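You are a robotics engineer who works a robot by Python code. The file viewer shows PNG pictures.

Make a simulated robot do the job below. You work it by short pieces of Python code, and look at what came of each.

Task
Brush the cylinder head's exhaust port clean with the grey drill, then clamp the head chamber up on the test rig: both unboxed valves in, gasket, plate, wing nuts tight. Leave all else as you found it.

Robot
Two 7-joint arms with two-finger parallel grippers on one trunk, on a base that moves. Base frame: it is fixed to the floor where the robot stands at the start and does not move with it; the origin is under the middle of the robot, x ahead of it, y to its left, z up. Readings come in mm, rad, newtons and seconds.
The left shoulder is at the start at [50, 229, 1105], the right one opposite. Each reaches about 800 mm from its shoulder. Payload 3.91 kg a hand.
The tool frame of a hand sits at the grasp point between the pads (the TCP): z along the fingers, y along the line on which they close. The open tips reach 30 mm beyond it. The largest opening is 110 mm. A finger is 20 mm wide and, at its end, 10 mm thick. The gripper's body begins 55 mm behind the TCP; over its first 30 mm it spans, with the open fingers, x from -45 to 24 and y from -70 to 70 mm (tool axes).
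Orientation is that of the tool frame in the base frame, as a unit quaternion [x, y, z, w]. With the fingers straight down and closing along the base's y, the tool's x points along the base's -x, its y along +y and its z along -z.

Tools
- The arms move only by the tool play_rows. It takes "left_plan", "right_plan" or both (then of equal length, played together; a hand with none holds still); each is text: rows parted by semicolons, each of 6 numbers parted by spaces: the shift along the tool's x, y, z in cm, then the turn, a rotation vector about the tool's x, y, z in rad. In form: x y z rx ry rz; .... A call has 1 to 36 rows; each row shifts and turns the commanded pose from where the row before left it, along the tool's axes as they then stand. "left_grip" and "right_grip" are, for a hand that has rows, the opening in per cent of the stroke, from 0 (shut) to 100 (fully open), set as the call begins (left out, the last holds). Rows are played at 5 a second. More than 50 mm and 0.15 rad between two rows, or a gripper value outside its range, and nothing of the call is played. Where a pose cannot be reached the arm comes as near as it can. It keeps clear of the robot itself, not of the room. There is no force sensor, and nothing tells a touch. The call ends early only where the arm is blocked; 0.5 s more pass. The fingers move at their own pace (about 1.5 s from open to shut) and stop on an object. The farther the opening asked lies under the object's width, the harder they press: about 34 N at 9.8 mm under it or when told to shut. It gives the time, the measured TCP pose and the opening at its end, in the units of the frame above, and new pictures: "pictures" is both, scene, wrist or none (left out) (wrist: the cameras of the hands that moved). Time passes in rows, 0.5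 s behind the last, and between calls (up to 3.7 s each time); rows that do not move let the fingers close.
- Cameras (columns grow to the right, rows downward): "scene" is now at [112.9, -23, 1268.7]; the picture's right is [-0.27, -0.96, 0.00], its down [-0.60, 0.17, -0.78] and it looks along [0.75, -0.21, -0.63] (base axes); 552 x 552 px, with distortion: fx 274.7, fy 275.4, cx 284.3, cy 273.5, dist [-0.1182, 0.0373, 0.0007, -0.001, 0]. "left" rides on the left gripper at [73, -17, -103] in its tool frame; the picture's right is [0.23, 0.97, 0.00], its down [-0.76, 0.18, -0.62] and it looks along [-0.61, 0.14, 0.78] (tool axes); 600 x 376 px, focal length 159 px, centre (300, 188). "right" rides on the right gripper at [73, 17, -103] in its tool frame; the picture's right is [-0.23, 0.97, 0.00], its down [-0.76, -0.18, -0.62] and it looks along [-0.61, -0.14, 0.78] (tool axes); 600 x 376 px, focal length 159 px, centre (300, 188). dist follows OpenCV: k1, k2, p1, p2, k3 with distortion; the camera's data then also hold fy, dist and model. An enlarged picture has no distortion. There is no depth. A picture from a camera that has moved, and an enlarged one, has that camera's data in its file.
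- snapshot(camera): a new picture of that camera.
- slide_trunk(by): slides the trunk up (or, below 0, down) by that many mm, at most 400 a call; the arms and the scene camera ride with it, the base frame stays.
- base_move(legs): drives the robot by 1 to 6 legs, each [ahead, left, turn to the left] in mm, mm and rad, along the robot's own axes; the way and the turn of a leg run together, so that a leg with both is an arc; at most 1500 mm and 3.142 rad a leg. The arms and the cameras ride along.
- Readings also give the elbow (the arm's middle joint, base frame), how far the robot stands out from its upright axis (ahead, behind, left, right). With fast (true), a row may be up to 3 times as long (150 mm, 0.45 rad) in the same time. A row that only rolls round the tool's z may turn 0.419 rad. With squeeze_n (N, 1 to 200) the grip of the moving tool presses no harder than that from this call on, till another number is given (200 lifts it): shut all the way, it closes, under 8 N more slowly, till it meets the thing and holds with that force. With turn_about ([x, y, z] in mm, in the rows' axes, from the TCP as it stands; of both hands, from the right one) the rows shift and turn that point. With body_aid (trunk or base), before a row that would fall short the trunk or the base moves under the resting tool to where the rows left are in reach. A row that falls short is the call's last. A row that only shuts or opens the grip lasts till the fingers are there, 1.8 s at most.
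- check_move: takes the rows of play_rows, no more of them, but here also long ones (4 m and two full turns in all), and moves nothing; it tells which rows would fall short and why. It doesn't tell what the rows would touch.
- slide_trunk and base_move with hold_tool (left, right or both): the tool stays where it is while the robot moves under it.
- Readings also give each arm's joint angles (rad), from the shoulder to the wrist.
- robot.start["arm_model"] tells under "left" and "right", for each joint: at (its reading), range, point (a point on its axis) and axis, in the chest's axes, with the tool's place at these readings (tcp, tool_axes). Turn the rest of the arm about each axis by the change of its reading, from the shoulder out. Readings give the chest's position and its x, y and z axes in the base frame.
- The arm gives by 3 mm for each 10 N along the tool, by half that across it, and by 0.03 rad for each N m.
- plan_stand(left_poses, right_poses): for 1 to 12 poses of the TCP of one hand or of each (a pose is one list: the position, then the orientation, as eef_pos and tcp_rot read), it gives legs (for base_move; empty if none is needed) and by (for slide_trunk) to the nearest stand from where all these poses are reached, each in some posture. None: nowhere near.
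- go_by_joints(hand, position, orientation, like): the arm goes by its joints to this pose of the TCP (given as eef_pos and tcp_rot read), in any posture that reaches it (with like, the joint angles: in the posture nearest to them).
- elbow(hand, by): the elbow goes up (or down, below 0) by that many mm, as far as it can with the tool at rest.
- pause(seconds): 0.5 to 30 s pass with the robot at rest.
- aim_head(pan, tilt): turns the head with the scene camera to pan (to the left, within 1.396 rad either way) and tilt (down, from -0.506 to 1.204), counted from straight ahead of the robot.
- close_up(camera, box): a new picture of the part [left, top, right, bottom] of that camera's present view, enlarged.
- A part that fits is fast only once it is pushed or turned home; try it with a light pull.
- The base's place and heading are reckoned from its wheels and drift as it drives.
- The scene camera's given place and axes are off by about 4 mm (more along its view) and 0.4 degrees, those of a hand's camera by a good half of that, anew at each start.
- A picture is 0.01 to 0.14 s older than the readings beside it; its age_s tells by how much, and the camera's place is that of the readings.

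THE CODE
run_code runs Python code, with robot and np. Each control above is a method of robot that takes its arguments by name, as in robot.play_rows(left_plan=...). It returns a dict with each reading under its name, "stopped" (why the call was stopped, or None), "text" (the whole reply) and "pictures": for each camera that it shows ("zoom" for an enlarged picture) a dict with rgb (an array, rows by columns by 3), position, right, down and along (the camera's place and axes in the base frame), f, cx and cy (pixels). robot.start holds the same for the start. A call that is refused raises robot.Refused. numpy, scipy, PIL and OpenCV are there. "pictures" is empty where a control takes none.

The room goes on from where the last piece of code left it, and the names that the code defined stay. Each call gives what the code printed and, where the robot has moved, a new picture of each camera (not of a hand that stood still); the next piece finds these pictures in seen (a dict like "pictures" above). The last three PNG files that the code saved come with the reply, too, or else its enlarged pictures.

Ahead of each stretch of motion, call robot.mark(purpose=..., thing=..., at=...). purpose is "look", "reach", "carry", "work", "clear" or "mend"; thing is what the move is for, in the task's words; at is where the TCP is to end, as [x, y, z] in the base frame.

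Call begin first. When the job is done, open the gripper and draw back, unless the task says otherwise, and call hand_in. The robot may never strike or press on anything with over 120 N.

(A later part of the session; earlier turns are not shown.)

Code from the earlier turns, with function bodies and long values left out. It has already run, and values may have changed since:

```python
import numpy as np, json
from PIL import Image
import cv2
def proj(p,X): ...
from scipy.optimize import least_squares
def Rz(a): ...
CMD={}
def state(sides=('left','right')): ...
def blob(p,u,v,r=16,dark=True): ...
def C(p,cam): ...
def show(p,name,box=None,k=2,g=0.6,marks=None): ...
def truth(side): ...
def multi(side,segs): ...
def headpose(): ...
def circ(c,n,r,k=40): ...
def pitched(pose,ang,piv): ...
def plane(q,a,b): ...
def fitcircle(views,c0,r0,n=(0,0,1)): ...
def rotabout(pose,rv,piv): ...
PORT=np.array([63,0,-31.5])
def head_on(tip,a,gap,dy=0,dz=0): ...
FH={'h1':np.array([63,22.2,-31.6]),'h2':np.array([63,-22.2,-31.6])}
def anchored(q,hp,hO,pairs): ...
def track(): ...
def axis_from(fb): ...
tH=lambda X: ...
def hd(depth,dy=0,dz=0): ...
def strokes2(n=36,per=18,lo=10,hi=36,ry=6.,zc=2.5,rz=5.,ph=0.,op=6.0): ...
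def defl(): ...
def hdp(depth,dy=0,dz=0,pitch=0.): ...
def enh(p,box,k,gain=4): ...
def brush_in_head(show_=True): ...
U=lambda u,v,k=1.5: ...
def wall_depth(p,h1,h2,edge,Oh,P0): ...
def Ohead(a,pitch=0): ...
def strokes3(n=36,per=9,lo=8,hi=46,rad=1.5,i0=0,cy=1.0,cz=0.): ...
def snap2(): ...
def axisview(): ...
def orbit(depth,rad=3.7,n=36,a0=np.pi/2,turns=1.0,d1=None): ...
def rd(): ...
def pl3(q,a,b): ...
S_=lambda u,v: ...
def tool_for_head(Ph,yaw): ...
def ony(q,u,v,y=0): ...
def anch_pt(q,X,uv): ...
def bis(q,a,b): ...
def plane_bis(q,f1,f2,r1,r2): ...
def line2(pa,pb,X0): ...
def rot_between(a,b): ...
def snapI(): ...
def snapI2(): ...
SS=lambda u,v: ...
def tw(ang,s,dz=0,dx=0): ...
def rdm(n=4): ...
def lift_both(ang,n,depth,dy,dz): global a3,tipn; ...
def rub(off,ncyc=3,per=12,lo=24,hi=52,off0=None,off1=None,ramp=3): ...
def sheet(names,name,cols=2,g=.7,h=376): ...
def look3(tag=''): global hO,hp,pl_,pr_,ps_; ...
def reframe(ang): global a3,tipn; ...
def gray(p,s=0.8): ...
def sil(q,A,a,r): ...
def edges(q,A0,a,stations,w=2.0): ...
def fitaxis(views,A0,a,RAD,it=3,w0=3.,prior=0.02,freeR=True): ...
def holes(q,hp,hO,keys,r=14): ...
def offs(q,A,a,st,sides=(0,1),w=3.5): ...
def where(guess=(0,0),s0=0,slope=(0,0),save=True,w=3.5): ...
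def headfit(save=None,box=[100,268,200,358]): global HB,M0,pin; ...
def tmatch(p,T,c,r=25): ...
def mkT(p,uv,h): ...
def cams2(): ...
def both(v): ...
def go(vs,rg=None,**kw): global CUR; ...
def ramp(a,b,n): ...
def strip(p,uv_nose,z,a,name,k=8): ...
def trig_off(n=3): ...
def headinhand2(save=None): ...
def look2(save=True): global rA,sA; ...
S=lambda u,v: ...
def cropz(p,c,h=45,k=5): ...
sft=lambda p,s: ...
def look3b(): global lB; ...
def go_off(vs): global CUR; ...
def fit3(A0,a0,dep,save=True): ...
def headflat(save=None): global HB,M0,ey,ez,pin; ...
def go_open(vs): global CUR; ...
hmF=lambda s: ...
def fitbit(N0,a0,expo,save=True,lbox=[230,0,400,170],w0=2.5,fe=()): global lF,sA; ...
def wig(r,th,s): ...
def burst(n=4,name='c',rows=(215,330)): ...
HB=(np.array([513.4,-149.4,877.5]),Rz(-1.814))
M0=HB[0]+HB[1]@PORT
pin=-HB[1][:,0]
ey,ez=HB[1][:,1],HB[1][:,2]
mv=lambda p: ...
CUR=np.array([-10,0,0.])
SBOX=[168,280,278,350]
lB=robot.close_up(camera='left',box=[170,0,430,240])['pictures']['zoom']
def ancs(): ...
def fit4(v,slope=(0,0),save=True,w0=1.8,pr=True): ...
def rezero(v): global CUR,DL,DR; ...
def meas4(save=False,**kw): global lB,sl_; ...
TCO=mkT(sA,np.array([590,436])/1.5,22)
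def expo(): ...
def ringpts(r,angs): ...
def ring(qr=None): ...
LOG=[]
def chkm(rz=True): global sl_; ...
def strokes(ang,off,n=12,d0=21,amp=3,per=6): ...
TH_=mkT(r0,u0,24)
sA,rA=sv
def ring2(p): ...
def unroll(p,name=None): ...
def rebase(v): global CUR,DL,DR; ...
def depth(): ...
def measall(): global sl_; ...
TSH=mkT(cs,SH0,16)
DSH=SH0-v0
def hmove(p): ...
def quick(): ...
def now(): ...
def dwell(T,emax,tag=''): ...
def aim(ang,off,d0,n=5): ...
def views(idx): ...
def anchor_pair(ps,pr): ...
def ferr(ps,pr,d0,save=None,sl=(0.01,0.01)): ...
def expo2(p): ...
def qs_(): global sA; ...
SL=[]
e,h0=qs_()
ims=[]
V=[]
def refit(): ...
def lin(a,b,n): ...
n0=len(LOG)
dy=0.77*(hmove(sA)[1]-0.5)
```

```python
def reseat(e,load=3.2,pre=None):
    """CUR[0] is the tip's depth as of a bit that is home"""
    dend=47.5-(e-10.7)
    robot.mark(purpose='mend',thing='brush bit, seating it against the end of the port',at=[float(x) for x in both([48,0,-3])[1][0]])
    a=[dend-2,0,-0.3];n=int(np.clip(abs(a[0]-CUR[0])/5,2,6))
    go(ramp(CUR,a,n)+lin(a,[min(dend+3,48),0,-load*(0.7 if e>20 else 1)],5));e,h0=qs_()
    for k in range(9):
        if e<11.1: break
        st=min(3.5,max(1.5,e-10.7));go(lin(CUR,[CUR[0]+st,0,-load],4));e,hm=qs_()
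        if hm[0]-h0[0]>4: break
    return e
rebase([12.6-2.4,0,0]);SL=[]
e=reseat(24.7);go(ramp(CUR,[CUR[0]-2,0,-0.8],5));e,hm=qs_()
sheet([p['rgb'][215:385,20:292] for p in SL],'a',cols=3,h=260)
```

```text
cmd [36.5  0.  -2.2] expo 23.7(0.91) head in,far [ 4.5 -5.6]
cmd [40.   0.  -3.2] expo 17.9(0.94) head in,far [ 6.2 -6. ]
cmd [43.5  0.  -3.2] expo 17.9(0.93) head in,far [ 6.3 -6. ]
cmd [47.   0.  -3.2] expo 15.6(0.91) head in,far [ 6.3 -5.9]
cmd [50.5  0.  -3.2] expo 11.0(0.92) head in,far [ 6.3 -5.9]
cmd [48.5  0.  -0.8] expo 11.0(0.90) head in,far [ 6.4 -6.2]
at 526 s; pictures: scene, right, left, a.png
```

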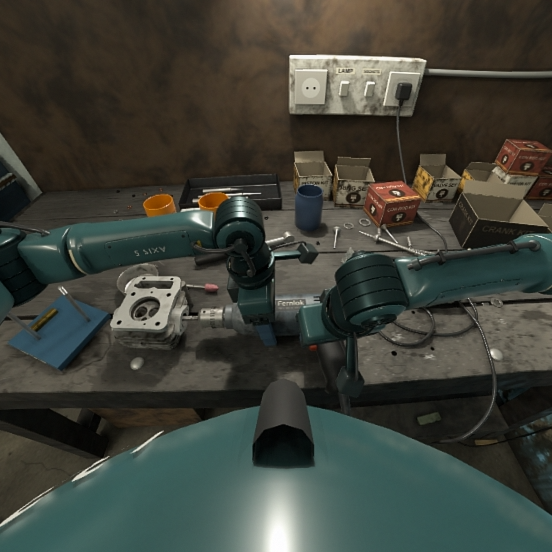

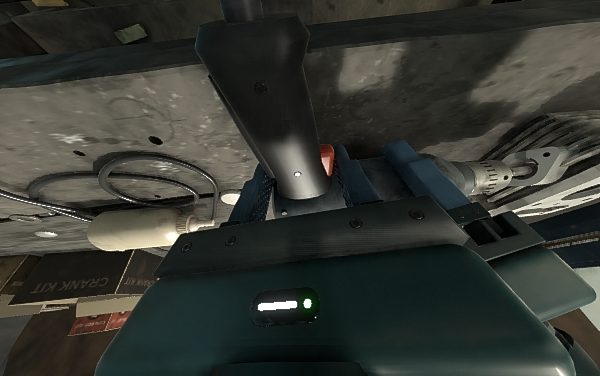

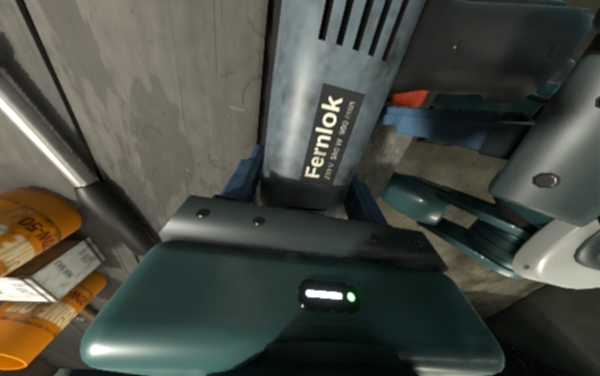

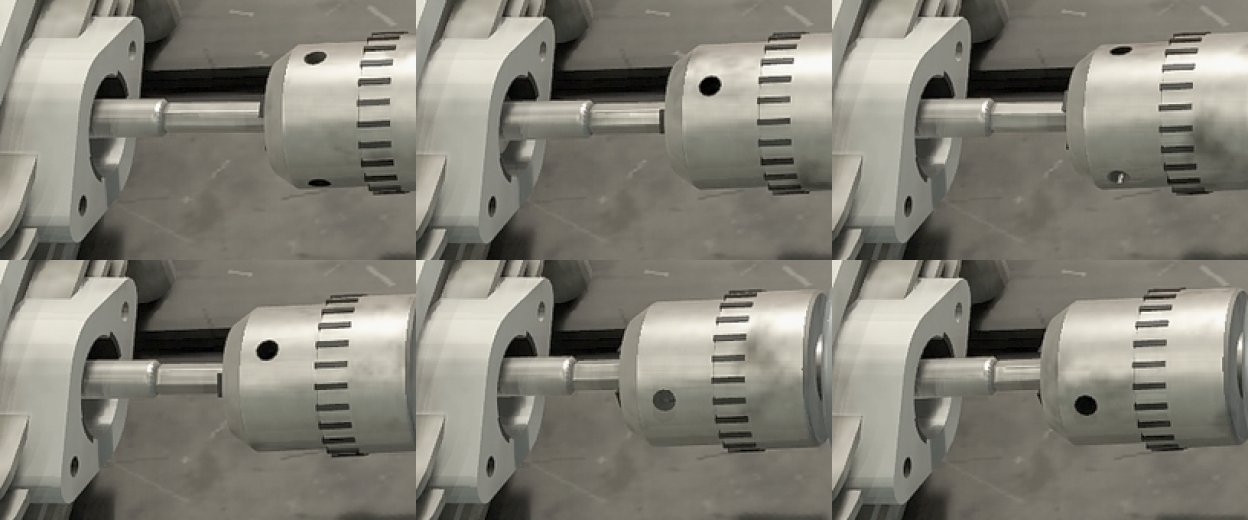

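```python
refit();rebase([46.5,CUR[1],CUR[2]]);SL=[];n0=len(LOG)
robot.mark(purpose='work',thing='exhaust port, brushing with the drill',at=[float(x) for x in both([46,4,2])[1][0]])
go(lin(CUR,[46.5,3.5,-0.8],3)+lin([46.5,3.5,-.8],[46.5,6.5,1.0],10));e,hm=qs_()
go(lin(CUR,[47,6.5,3.8],8)+lin([47,6.5,3.8],[47,3.5,4.0],7));e,hm=qs_()
refit()
go(ramp(CUR,[46,0,-0.8],3));e,hm=qs_()
sheet([p['rgb'][215:385,20:292] for p in SL],'a',cols=3,h=260)
```

```text
head [ 511.4 -146.4  877.5] yaw -1.870 rms 0.04 | free: z 877.6 pitch 0.001 roll -0.001 rms 0.02
tip now [46.6  0.7 -0.8]
cmd [46.5  6.5  1. ] expo 10.9(0.91) head in,far [ 4.4 -1.9]
cmd [47.   3.5  4. ] expo 10.8(0.88) head in,far [ 5.3 -3.6]
head [ 512.7 -147.   877.5] yaw -1.855 rms 0.04 | free: z 877.5 pitch 0.001 roll -0.001 rms 0.03
tip now [47.2  1.8  4. ]
cmd [46.   0.  -0.8] expo 11.2(0.90) head in,far [ 5.6 -4.3]
at 538 s; pictures: scene, a.png
```

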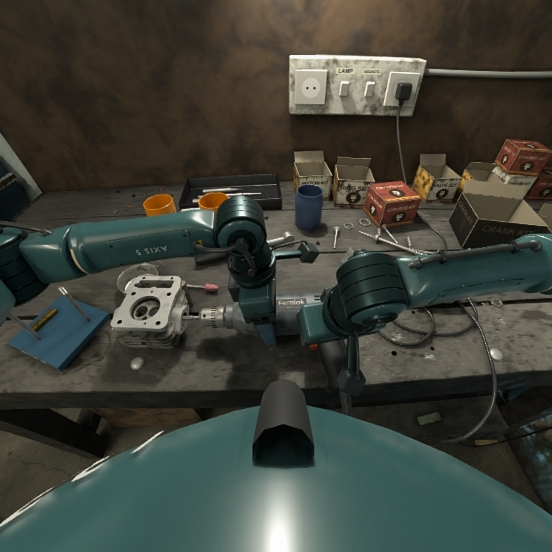

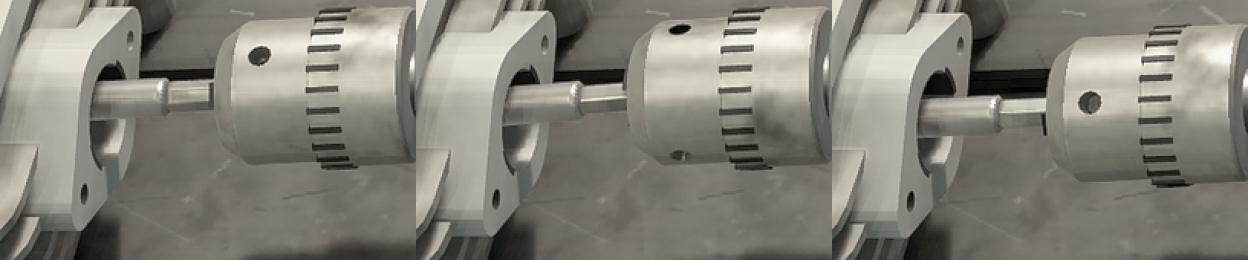

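```python
go(ramp(CUR,[11,-0.5,-1.6],8));refit()
ims=[];V=[]
for i in range(2):
    look2(False);v,sc=ferr(sA,rA,CUR[0],ims,sl=(-.03,0.01));V.append(v);print(v.round(1),'%.2f'%sc,np.round(expo2(sA),2),hmove(sA).round(1))
Image.fromarray(np.concatenate([np.concatenate(ims[i:i+2],1) for i in range(0,4,2)],0)).save('a.png');show(rA,'b',[280,90,560,300],4,.5)
```

```text
head [ 512.5 -146.9  877.5] yaw -1.860 rms 0.04 | free: z 877.6 pitch 0.000 roll -0.001 rms 0.02
tip now [11.  -0.  -1.6]
[11.2 -1.5  0.3] 1.23 [12.6   0.91] [ 6.3 -4.8]
[11.9 -0.8  0.2] 1.41 [12.59  0.93] [ 6.3 -4.8]
at 543 s; pictures: scene, right, left, tmp.png, a.png, b.png
```

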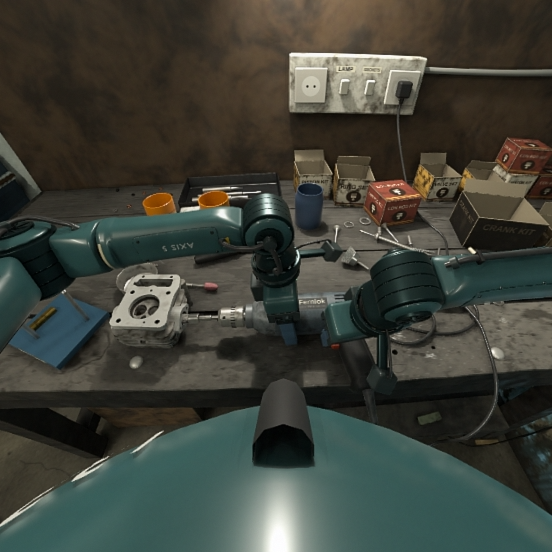

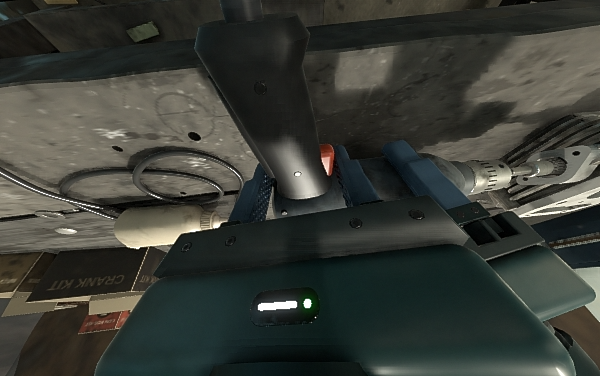

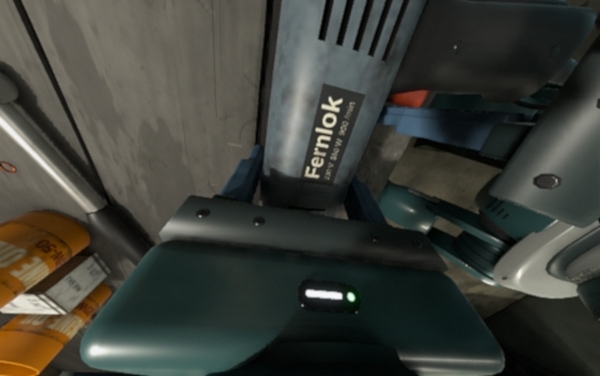

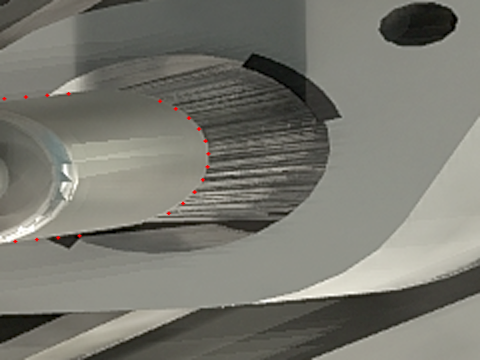

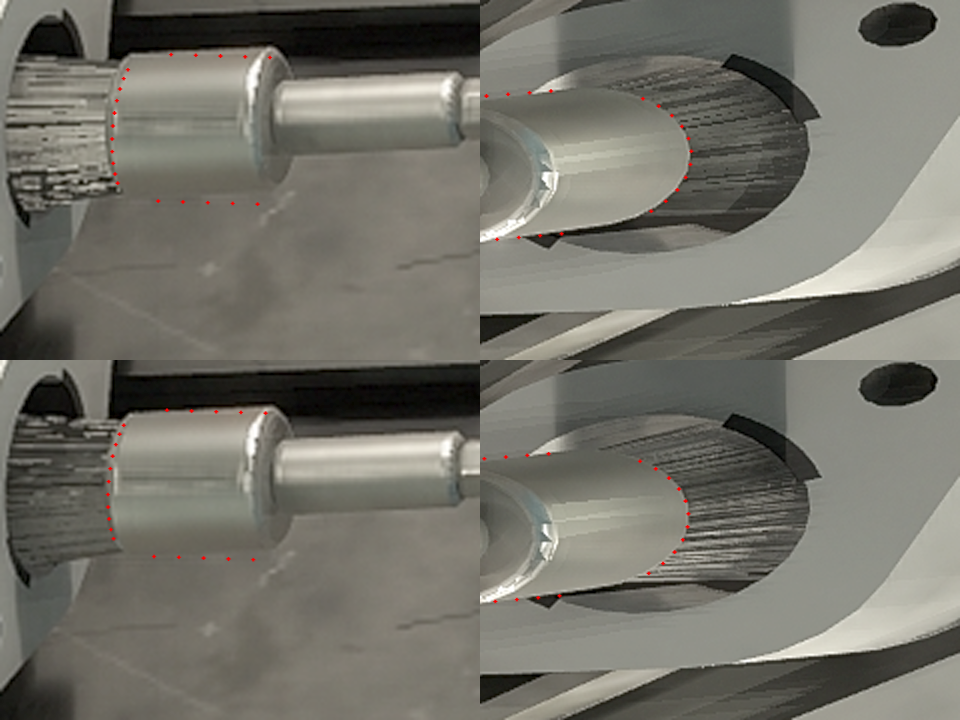

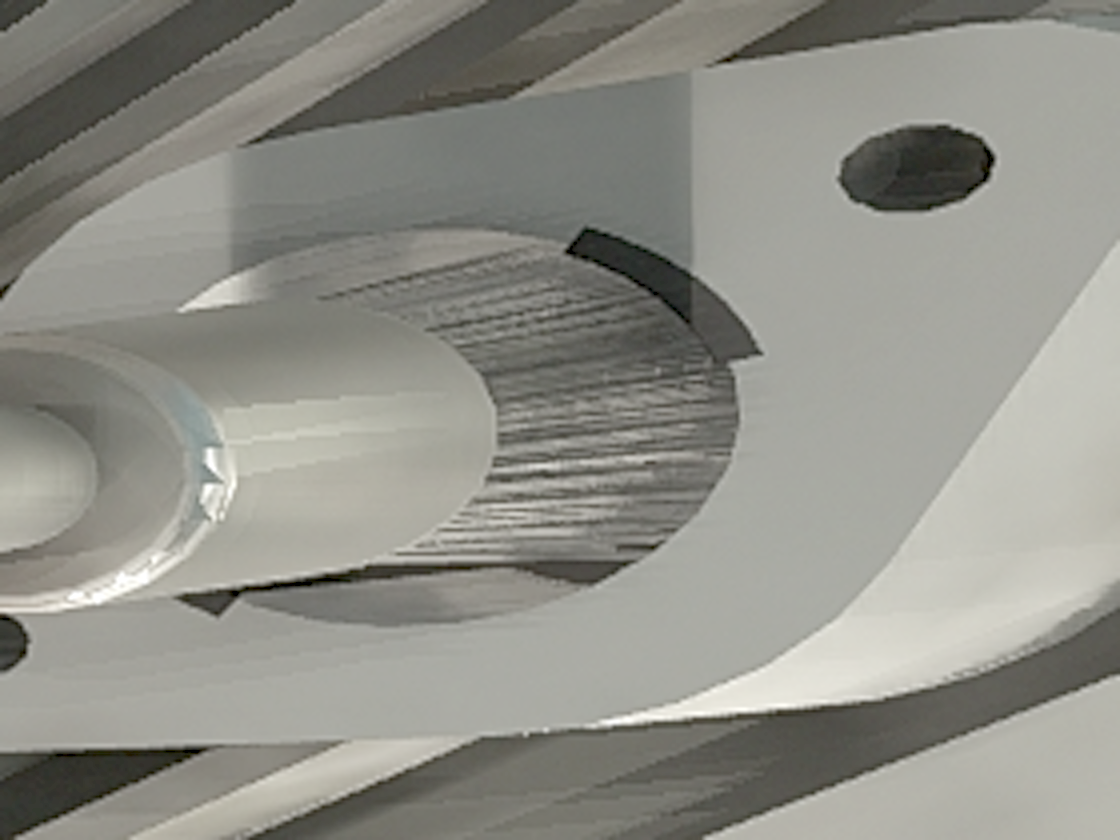

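```python
rebase([11.5,-1.1,0.25]);n0=len(LOG);h0=hmove(sA)
go(lin(CUR,[14,-3,0.3],3)+lin([14,-3,.3],[13,-6.5,0.3],10));e=quick()
dy=0.85*(hmove(sA)[1]-h0[1]);print(dy)
if e<17.5:
    d=14-(e-12.6);go(lin(CUR,[d,dy+3,-0.2],4)+lin([d,dy+3,-.2],[d-1,dy+6.8,-0.2],10));e=quick();dy=0.85*(hmove(sA)[1]-h0[1]);print(dy)
go(ramp(CUR,[CUR[0],dy,0],3));e=quick();refit();views(range(n0,len(LOG)))
```

```text
cmd [13.  -6.5  0.3] expo 14.2(0.78) head in,far [ 8.1 -8.1]
-2.780284299701452
cmd [11.42  4.02 -0.2 ] expo 18.5(0.97) head in,far [ 6.2 -4.9]
-0.06715463250875472
cmd [11.42 -0.07  0.  ] expo 24.8(0.90) head in,far [ 6.2 -4.5]
head [ 512.6 -147.1  877.5] yaw -1.860 rms 0.04 | free: z 877.6 pitch 0.001 roll -0.001 rms 0.03
tip now [11.6 -0.2  0. ]
at 554 s; pictures: scene, a.png, b.png
```

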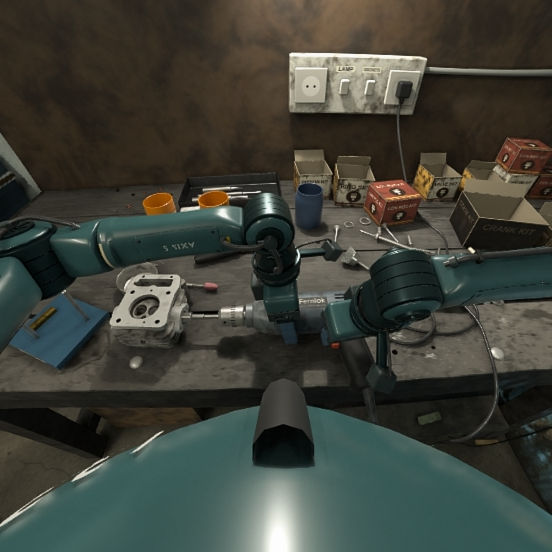

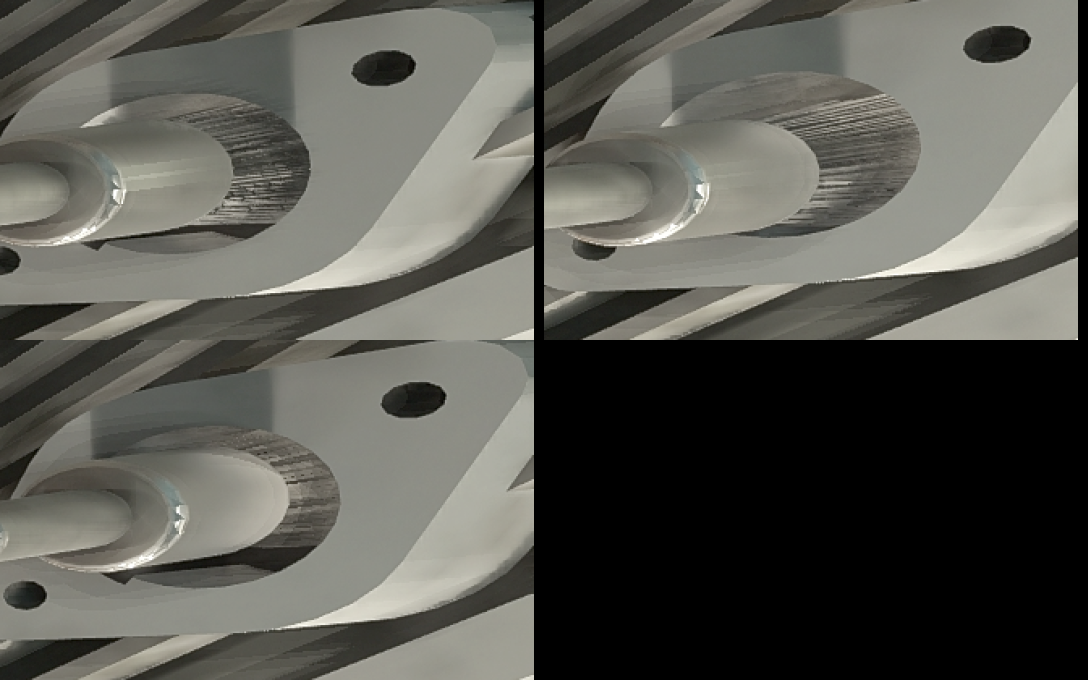

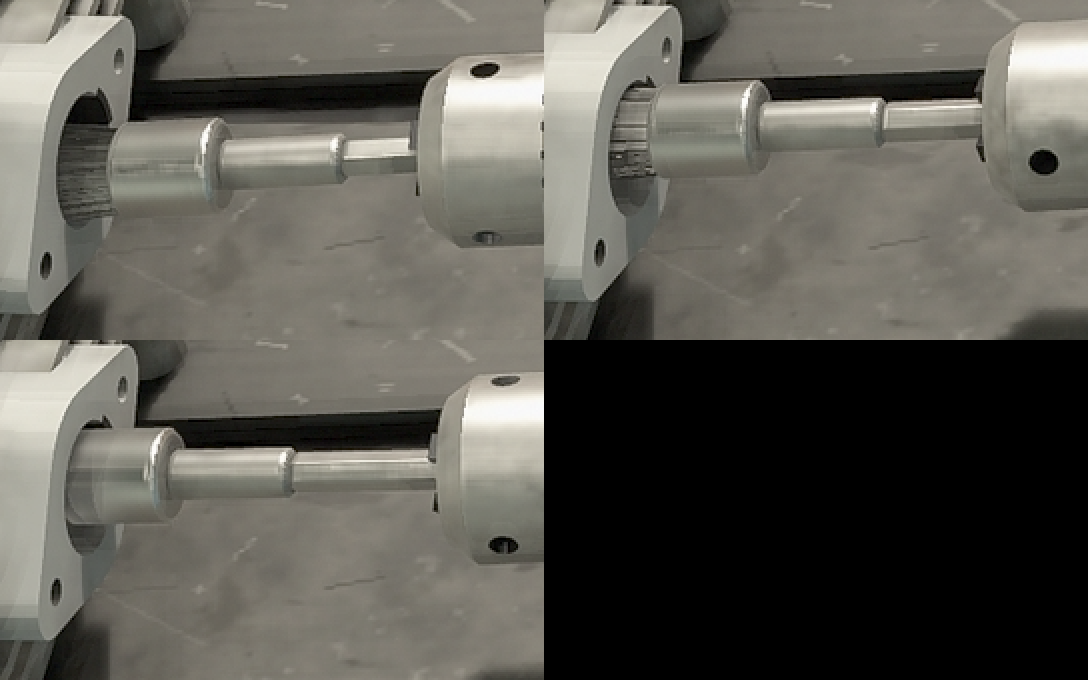

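```python
def expo2(p):
    v,s2=tmatch(p,TCO[0],np.array([388-2.7*(CUR[0]-20),285.]),45)
    g=gray(p).astype(np.float32);c=(v+DSH).round().astype(int);x0=max(0,c[0]-16-56);y0=c[1]-16-9
    m=cv2.matchTemplate(g[y0:y0+33+18,x0:c[0]+17+6],TSH[0],cv2.TM_CCOEFF_NORMED);j,i=np.unravel_index(m.argmax(),m.shape)
    u,s1=tmatch(p,TSH[0],np.array([x0+i+16,y0+j+16.]),3);return 10.6+(np.linalg.norm(u-v)-np.linalg.norm(DSH))/2.7,min(s1,s2)
print([np.round(expo2(l[5]),2) for l in LOG[-3:]])
rebase([CUR[0]-1.9,CUR[1],CUR[2]]);SL=[];e,hm=qs_()
if e<31:
    e=reseat(e,load=3.6);go(ramp(CUR,[CUR[0]-2,0,-0.8],5));e,hm=qs_()
sheet([p['rgb'][215:385,20:292] for p in SL],'a',cols=3,h=260)
```

```text
[array([14.18,  0.78]), array([18.49,  0.97]), array([26.84,  0.96])]
cmd [ 9.7 -0.2  0. ] expo 26.5(0.98) head in,far [ 6.2 -4.5]
cmd [34.7  0.  -2.5] expo 24.2(0.94) head in,far [ 6.4 -4.5]
cmd [38.2  0.  -3.6] expo 17.8(0.95) head in,far [ 6.4 -4.7]
cmd [41.7  0.  -3.6] expo 17.2(0.92) head in,far [ 6.6 -4.7]
cmd [45.2  0.  -3.6] expo 11.3(0.92) head in,far [ 6.5 -4.6]
cmd [46.7  0.  -3.6] expo 11.5(0.92) head in,far [ 7.2 -5.7]
cmd [48.2  0.  -3.6] expo 11.4(0.92) head in,far [ 6.9 13.3]
cmd [49.7  0.  -3.6] expo 11.9(0.91) head in,far [ 8.2 13.5]
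cmd [51.2  0.  -3.6] expo 12.2(0.94) head in,far [-4.  11.4]
cmd [52.7  0.  -3.6] expo 12.6(0.92) head in,far [-2.3 11.1]
cmd [54.6  0.  -3.6] expo 13.0(0.92) head in,far [-1.1 11.2]
cmd [52.6  0.  -0.8] expo 12.4(0.92) head in,far [-3.7 11.2]
at 575 s; pictures: scene, right, left, a.png
```

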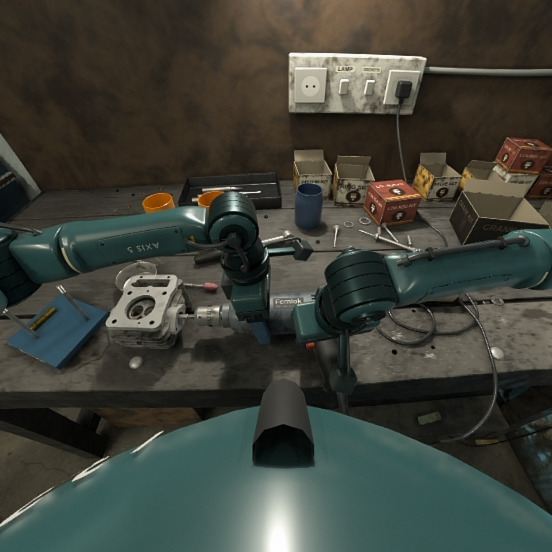

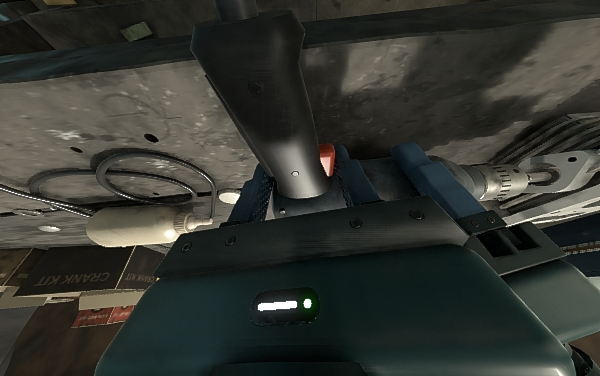

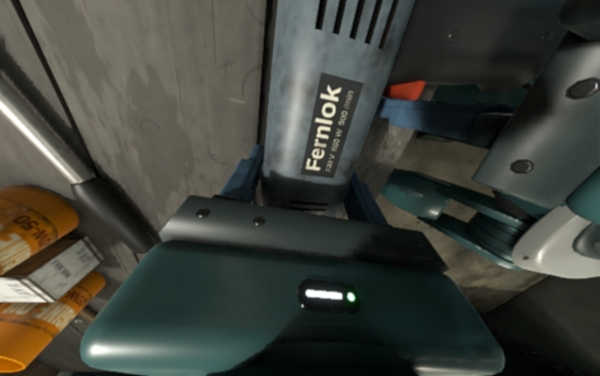

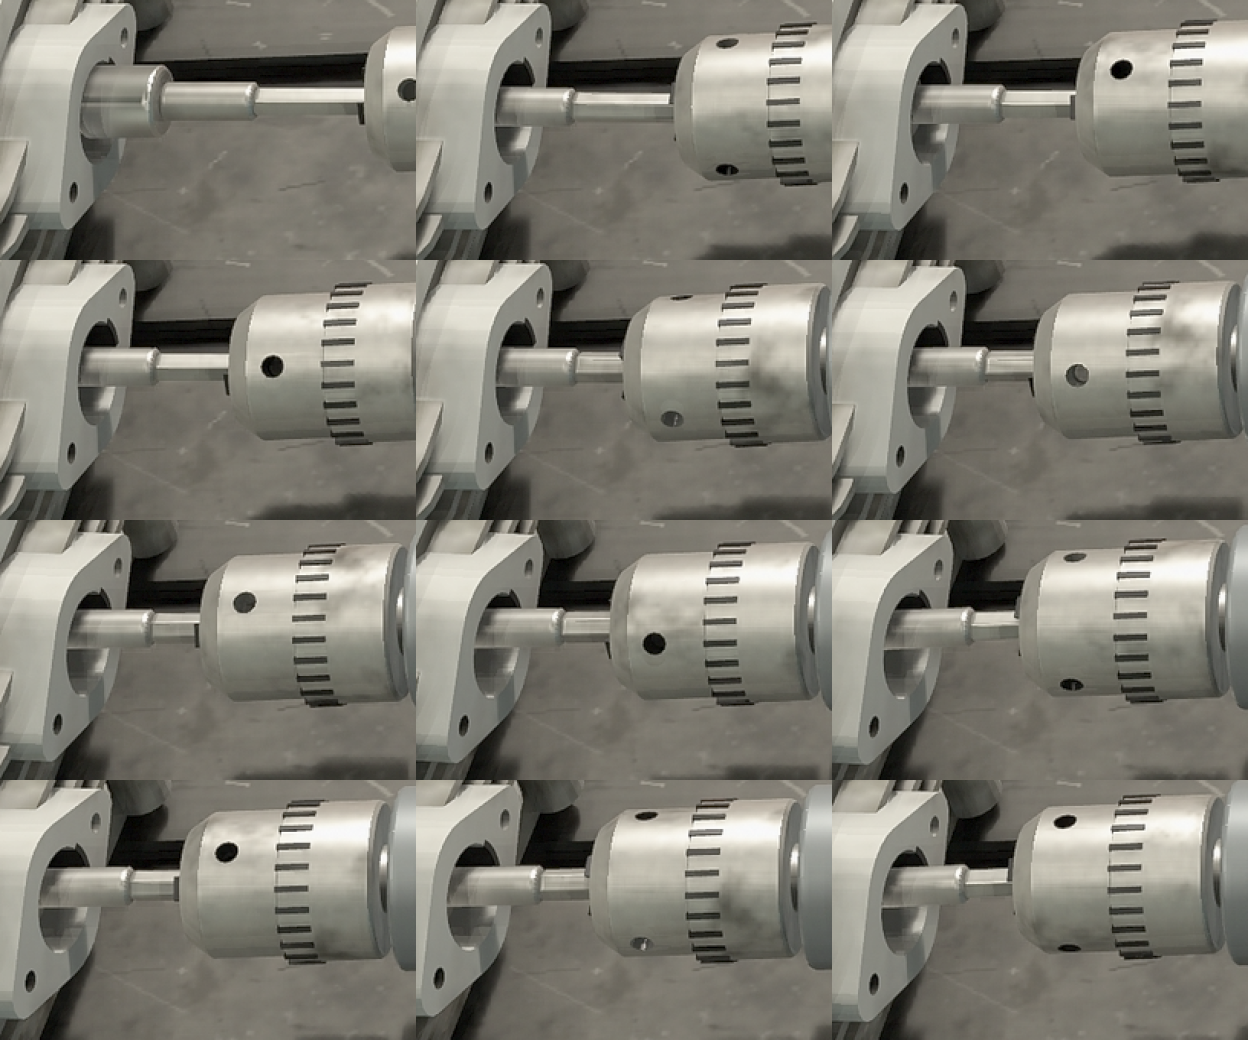

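```python
lB_old=lB
print(state(['left','right']))
refit()
sB=robot.close_up(camera='scene',box=[100,240,360,380])['pictures']['zoom'];lB=robot.close_up(camera='left',box=[170,0,430,240])['pictures']['zoom'];look2(False)
print(defl(),rd(),(truth('right')[0]-CMD['right'][0]).round(1))
show(sB,'a',[0,120,552,430],2,.7);sheet([lB_old['rgb'],lB['rgb'],LOG[-1][6]['rgb'],rA['rgb']],'b',cols=2,h=376);show(sA,'c',[0,130,552,430],1.5,.7)
```

```text
left pos [ 462.4 -346.2  856.7] dP [0.9 4.2 3.9] dR [ 0.002  0.011 -0.009] w 71.6 q [ 1.35  0.49 -1.48  1.9  -1.73  1.48 -0.15]
right pos [ 391.8 -431.8  858.7] dP [-0.1 -2.8 -0.3] dR [-0.022  0.011 -0.008] w 57.9 q [ 1.44  0.56 -1.66  2.28  1.06 -1.51  1.55]
None
head [ 511.3 -142.8  877.5] yaw -1.882 rms 0.85 | free: z 879.0 pitch -0.026 roll -0.001 rms 0.03
tip now [49.   2.8 -0.8]
(array([0.5, 5.3, 2.9]), array([ 0.004,  0.008, -0.011])) [-0.023  0.01  -0.014] [ 0.3 -4.8  0.4]
at 581 s; pictures: a.png, b.png, c.png
```

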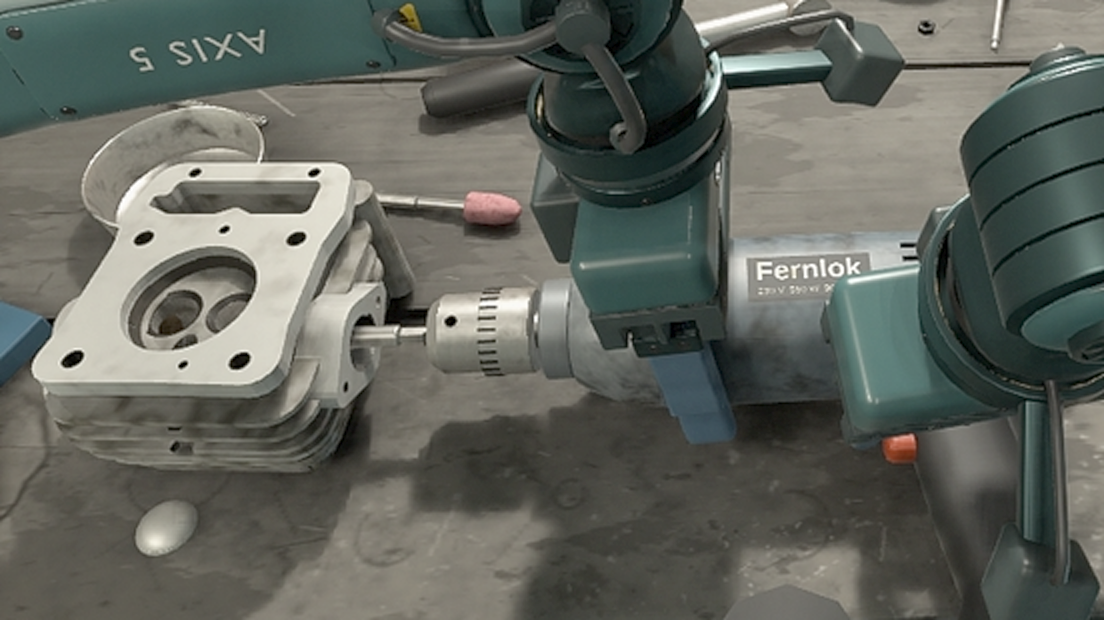

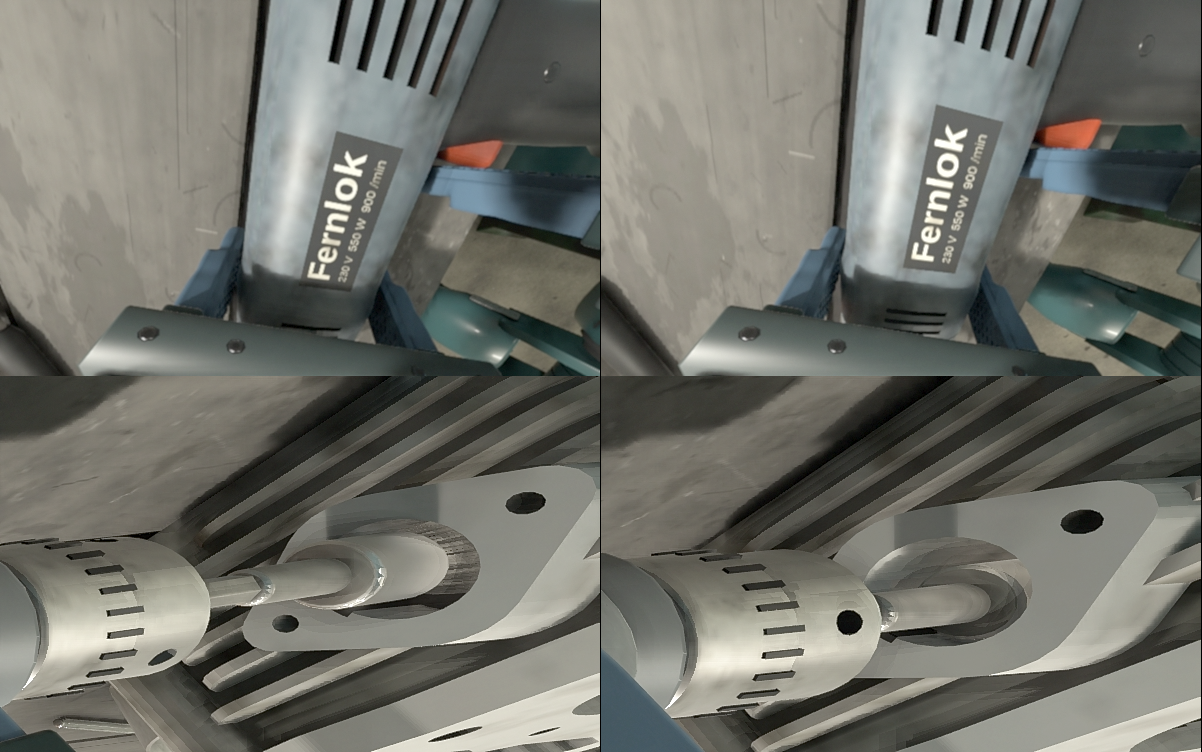

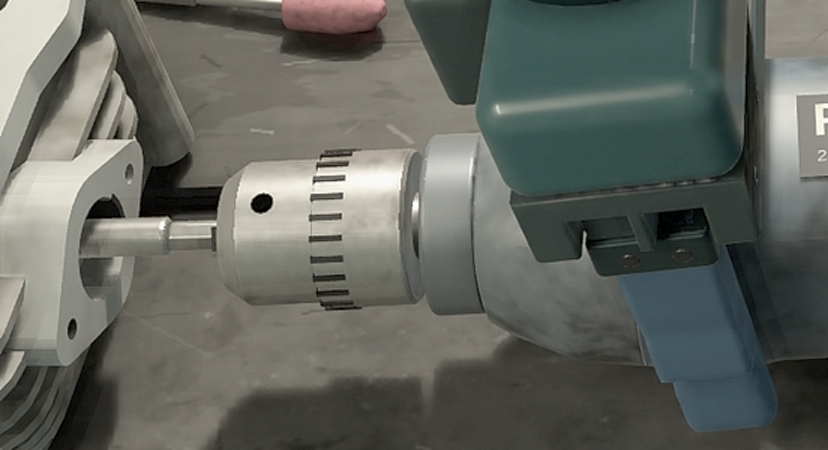

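```python
robot.mark(purpose='mend',thing='brush, easing it off the end of the port',at=[float(x) for x in both([37,0.5,-4])[1][0]])
go(ramp(CUR,[37,0.8,-3.8],4));refit()
lB=robot.close_up(camera='left',box=[170,0,430,240])['pictures']['zoom'];look2(False)
print(np.round(expo2(sA),2),defl(),rd(),(truth('right')[0]-CMD['right'][0]).round(1))
sheet([lB_old['rgb'],lB['rgb'],rA['rgb']],'b',cols=2,h=376);show(sA,'c',[0,130,552,430],1.5,.7)
```

```text
head [ 509.1 -145.6  877.5] yaw -1.872 rms 0.04 | free: z 877.6 pitch 0.001 roll -0.001 rms 0.03
tip now [40.3  1.8 -3.8]
[12.88  0.75] (array([1.8, 7.9, 1.7]), array([ 0.008,  0.011, -0.017])) [-0.024  0.01  -0.017] [-0.1 -1.2 -0.7]
at 584 s; pictures: scene, right, left, b.png, c.png
```

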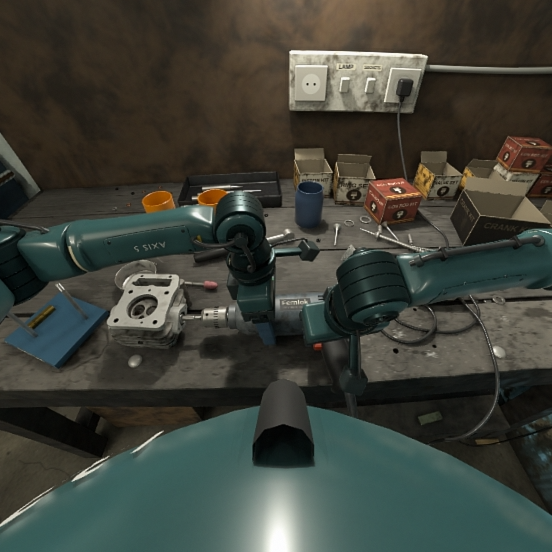

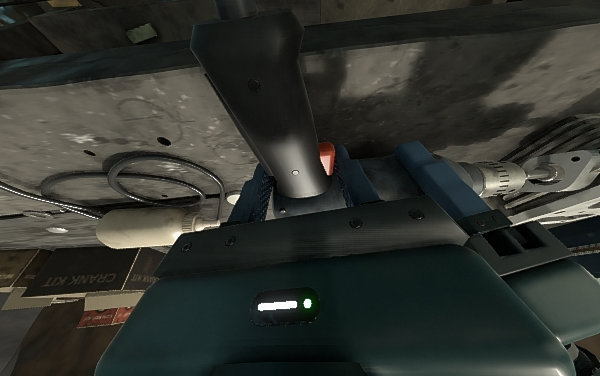

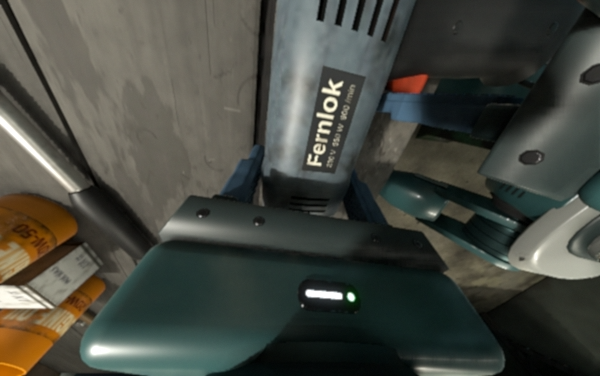

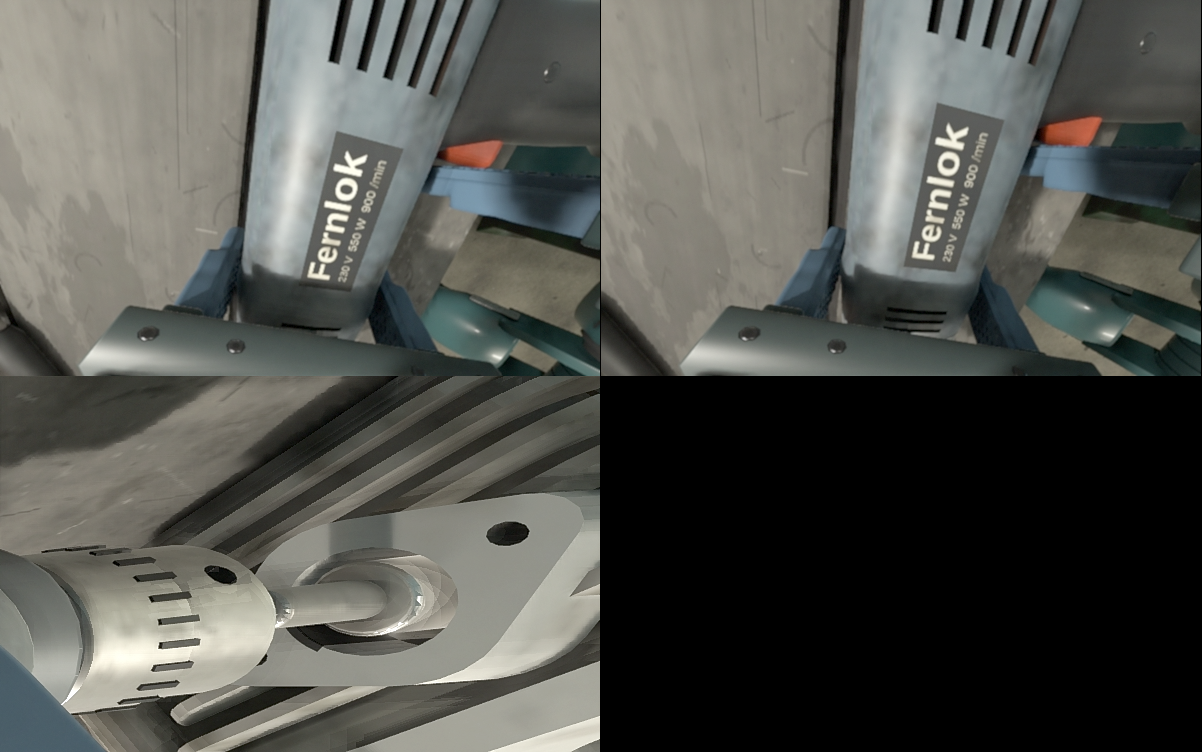

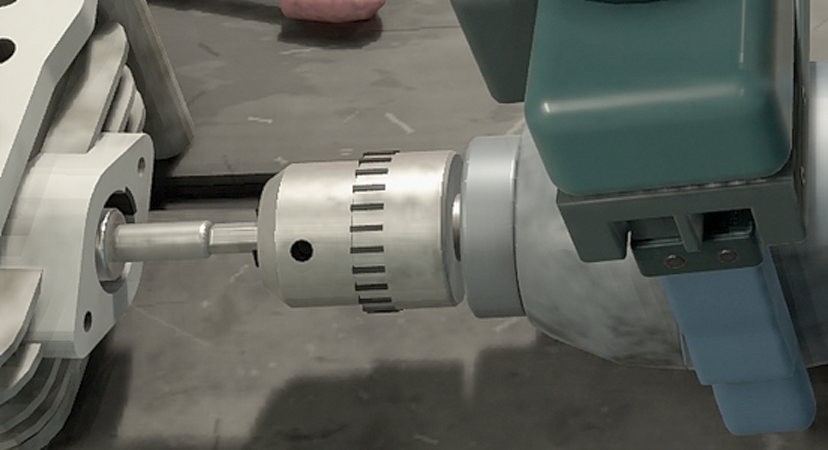

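```python
show(LOG[20][5],'a',[100,250,260,350],6,.7);show(LOG[20][6],'b',[270,140,500,280],5,.7);print(LOG[20][0],HB)
```

```text
[16.  0.  0.] (array([ 509.065, -145.633,  877.5  ]), array([[-0.296,  0.955,  0.   ],
       [-0.955, -0.296, -0.   ],
       [-0.   ,  0.   ,  1.   ]]))
at 584 s; pictures: a.png, b.png
```

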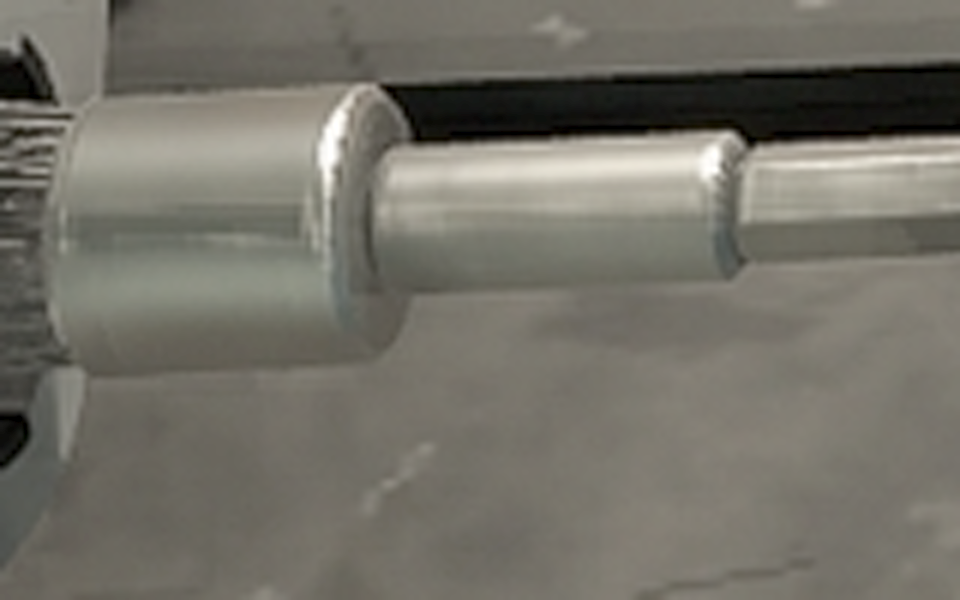

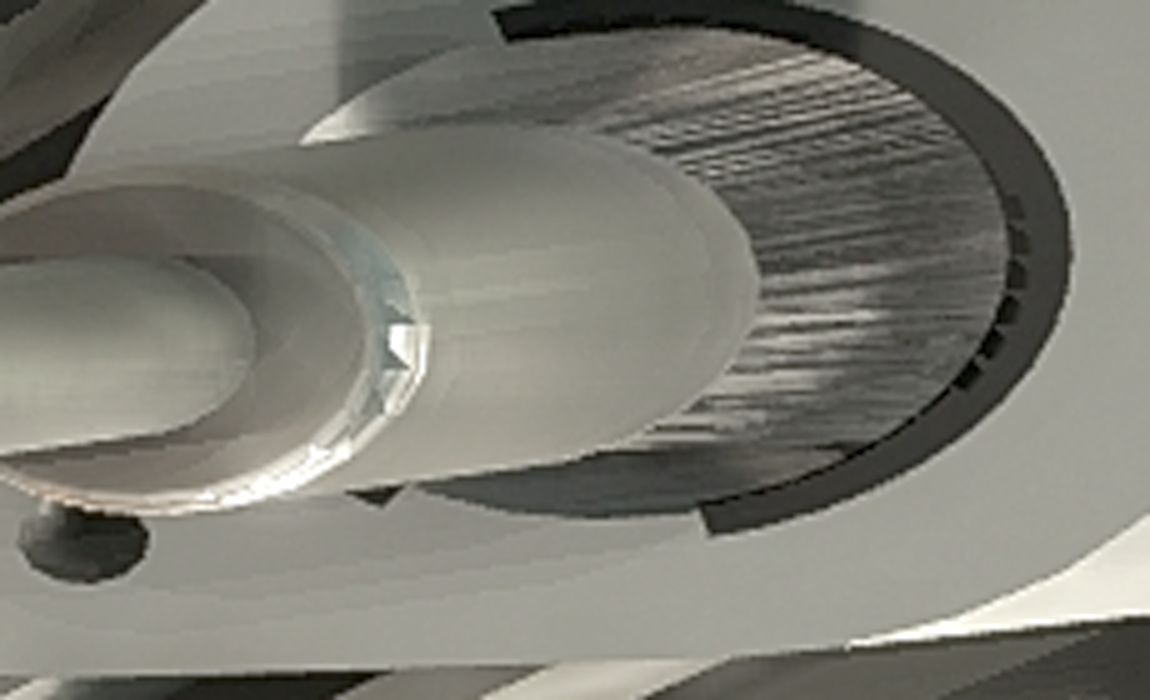

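```python
T_s=mkT(LOG[20][5],np.array([164.,286.]),18);O_s=np.array([163.6,286.6])-[164,286]
T_r=mkT(LOG[20][6],np.array([326.,210.]),28);O_r=np.array([290.6,208.6])-[326,210]
T_h2=mkT(sA,np.array(blob(sA,87/1.5,130+322/1.5,9)[:2]),10)
def anchor_pair(ps,pr):
    hp,hO=HB;qs=C(ps,'scene');qr=C(pr,'right');X=hp+hO@FH['h2']
    u=proj(qs,X);m,s2=tmatch(ps,T_h2[0],u,14);d=m+T_h2[1]-u;qs['cx']+=d[0];qs['cy']+=d[1];d1=d
    u=proj(qr,X);m,s3=tmatch(pr,TH_[0],u,30);d=m+TH_[1]-u;qr['cx']+=d[0];qr['cy']+=d[1]
    qs['anch']=(d1.round(1),round(s2,2),d.round(1),round(s3,2));return qs,qr
def rim(ps,pr,d0,adr,save=None):
    qs,qr=anchor_pair(ps,pr);X0=M0+d0*pin+41*adr
    us,s1=tmatch(ps,T_s[0],proj(qs,X0)-O_s,26);ur,s2=tmatch(pr,T_r[0],proj(qr,X0)-O_r,45);us=us+O_s;ur=ur+O_r
    f=lambda X:np.r_[(proj(qs,X)-us)/2.7,(proj(qr,X)-ur)/5.]
    s_=least_squares(f,X0);T=s_.x-41*adr-M0;v=np.array([T@pin,T@ey,T@ez])
    print('tip',v.round(1),'scores %.2f %.2f res'%(s1,s2),s_.fun.round(1),qs['anch'])
    return v
def sethb(x,y,yaw):
    global HB,M0,pin,ey,ez
    HB=(np.array([x,y,877.5]),Rz(yaw));M0=HB[0]+HB[1]@PORT;pin=-HB[1][:,0];ey,ez=HB[1][:,1],HB[1][:,2]
sv=(HB[0][0],HB[0][1],np.arctan2(HB[1][1,0],HB[1][0,0]))
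ADR=Rz(-1.80)[:,0]+[0,0,.01]
sethb(513.4,-149.3,-1.811)
for i in (0,2,3,4,18,19,20): print(i,end=' ');rim(LOG[i][5],LOG[i][6],LOG[i][0][0],ADR)
sethb(*sv);rim(sA,rA,40,ADR)
qs,qr=anchor_pair(sA,rA);print(fit4([40,0,0],(0.07,0.01),save=True,w0=3))
```

```text
0 tip [19.3  0.3 -0.2] scores 0.98 0.97 res [ 0.2 -0.5  0.2 -0.6] (array([-1. ,  0.7]), 0.95, array([-0.5, -4.5]), 1.0)
2 tip [20.5 -0.1  1.5] scores 0.98 0.96 res [ 0.  -0.1  0.  -0.1] (array([-1.1,  0.9]), 0.88, array([6.1, 2.3]), 1.0)
3 tip [20.7  0.1  1.3] scores 0.98 0.98 res [ 0.1 -0.2  0.1 -0.2] (array([-1.1,  0.9]), 0.86, array([5.3, 2.3]), 0.99)
4 tip [22.   1.9  0.7] scores 0.92 0.97 res [ 0.1 -0.2  0.1 -0.3] (array([ 0.4, -1.8]), 0.93, array([-6.8,  1.1]), 0.99)
18 tip [16.2 -1.5  0.2] scores 0.99 0.96 res [-0.1  0.3 -0.1  0.3] (array([ 1.3, -2. ]), 0.86, array([-4.4, -1. ]), 0.99)
19 tip [16.1 -1.3  0.6] scores 0.99 0.96 res [-0.   0.1 -0.   0.1] (array([ 0. , -0.2]), 0.87, array([ 0.8, -3.1]), 0.99)
20 tip [17.6  1.1 -0.9] scores 1.00 1.00 res [ 0.1 -0.3  0.1 -0.3] (array([-0.7,  1.7]), 0.96, array([ 4.7, -0.8]), 1.0)
tip [41.  -2.2 -2. ] scores 0.70 0.93 res [ 0.1 -0.3  0.1 -0.3] (array([-1. ,  0.1]), 1.0, array([ 5.6, -3.7]), 0.96)
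tip far -0.78 up -3.79 slope [0.071 0.024] res 0.14 [(array([-0.2,  3. ]), 2), (array([0., 0.]), 0)]
(array([-0.781, -3.793]), array([0.071, 0.024]))
at 584 s; pictures: a.png, b.png
```

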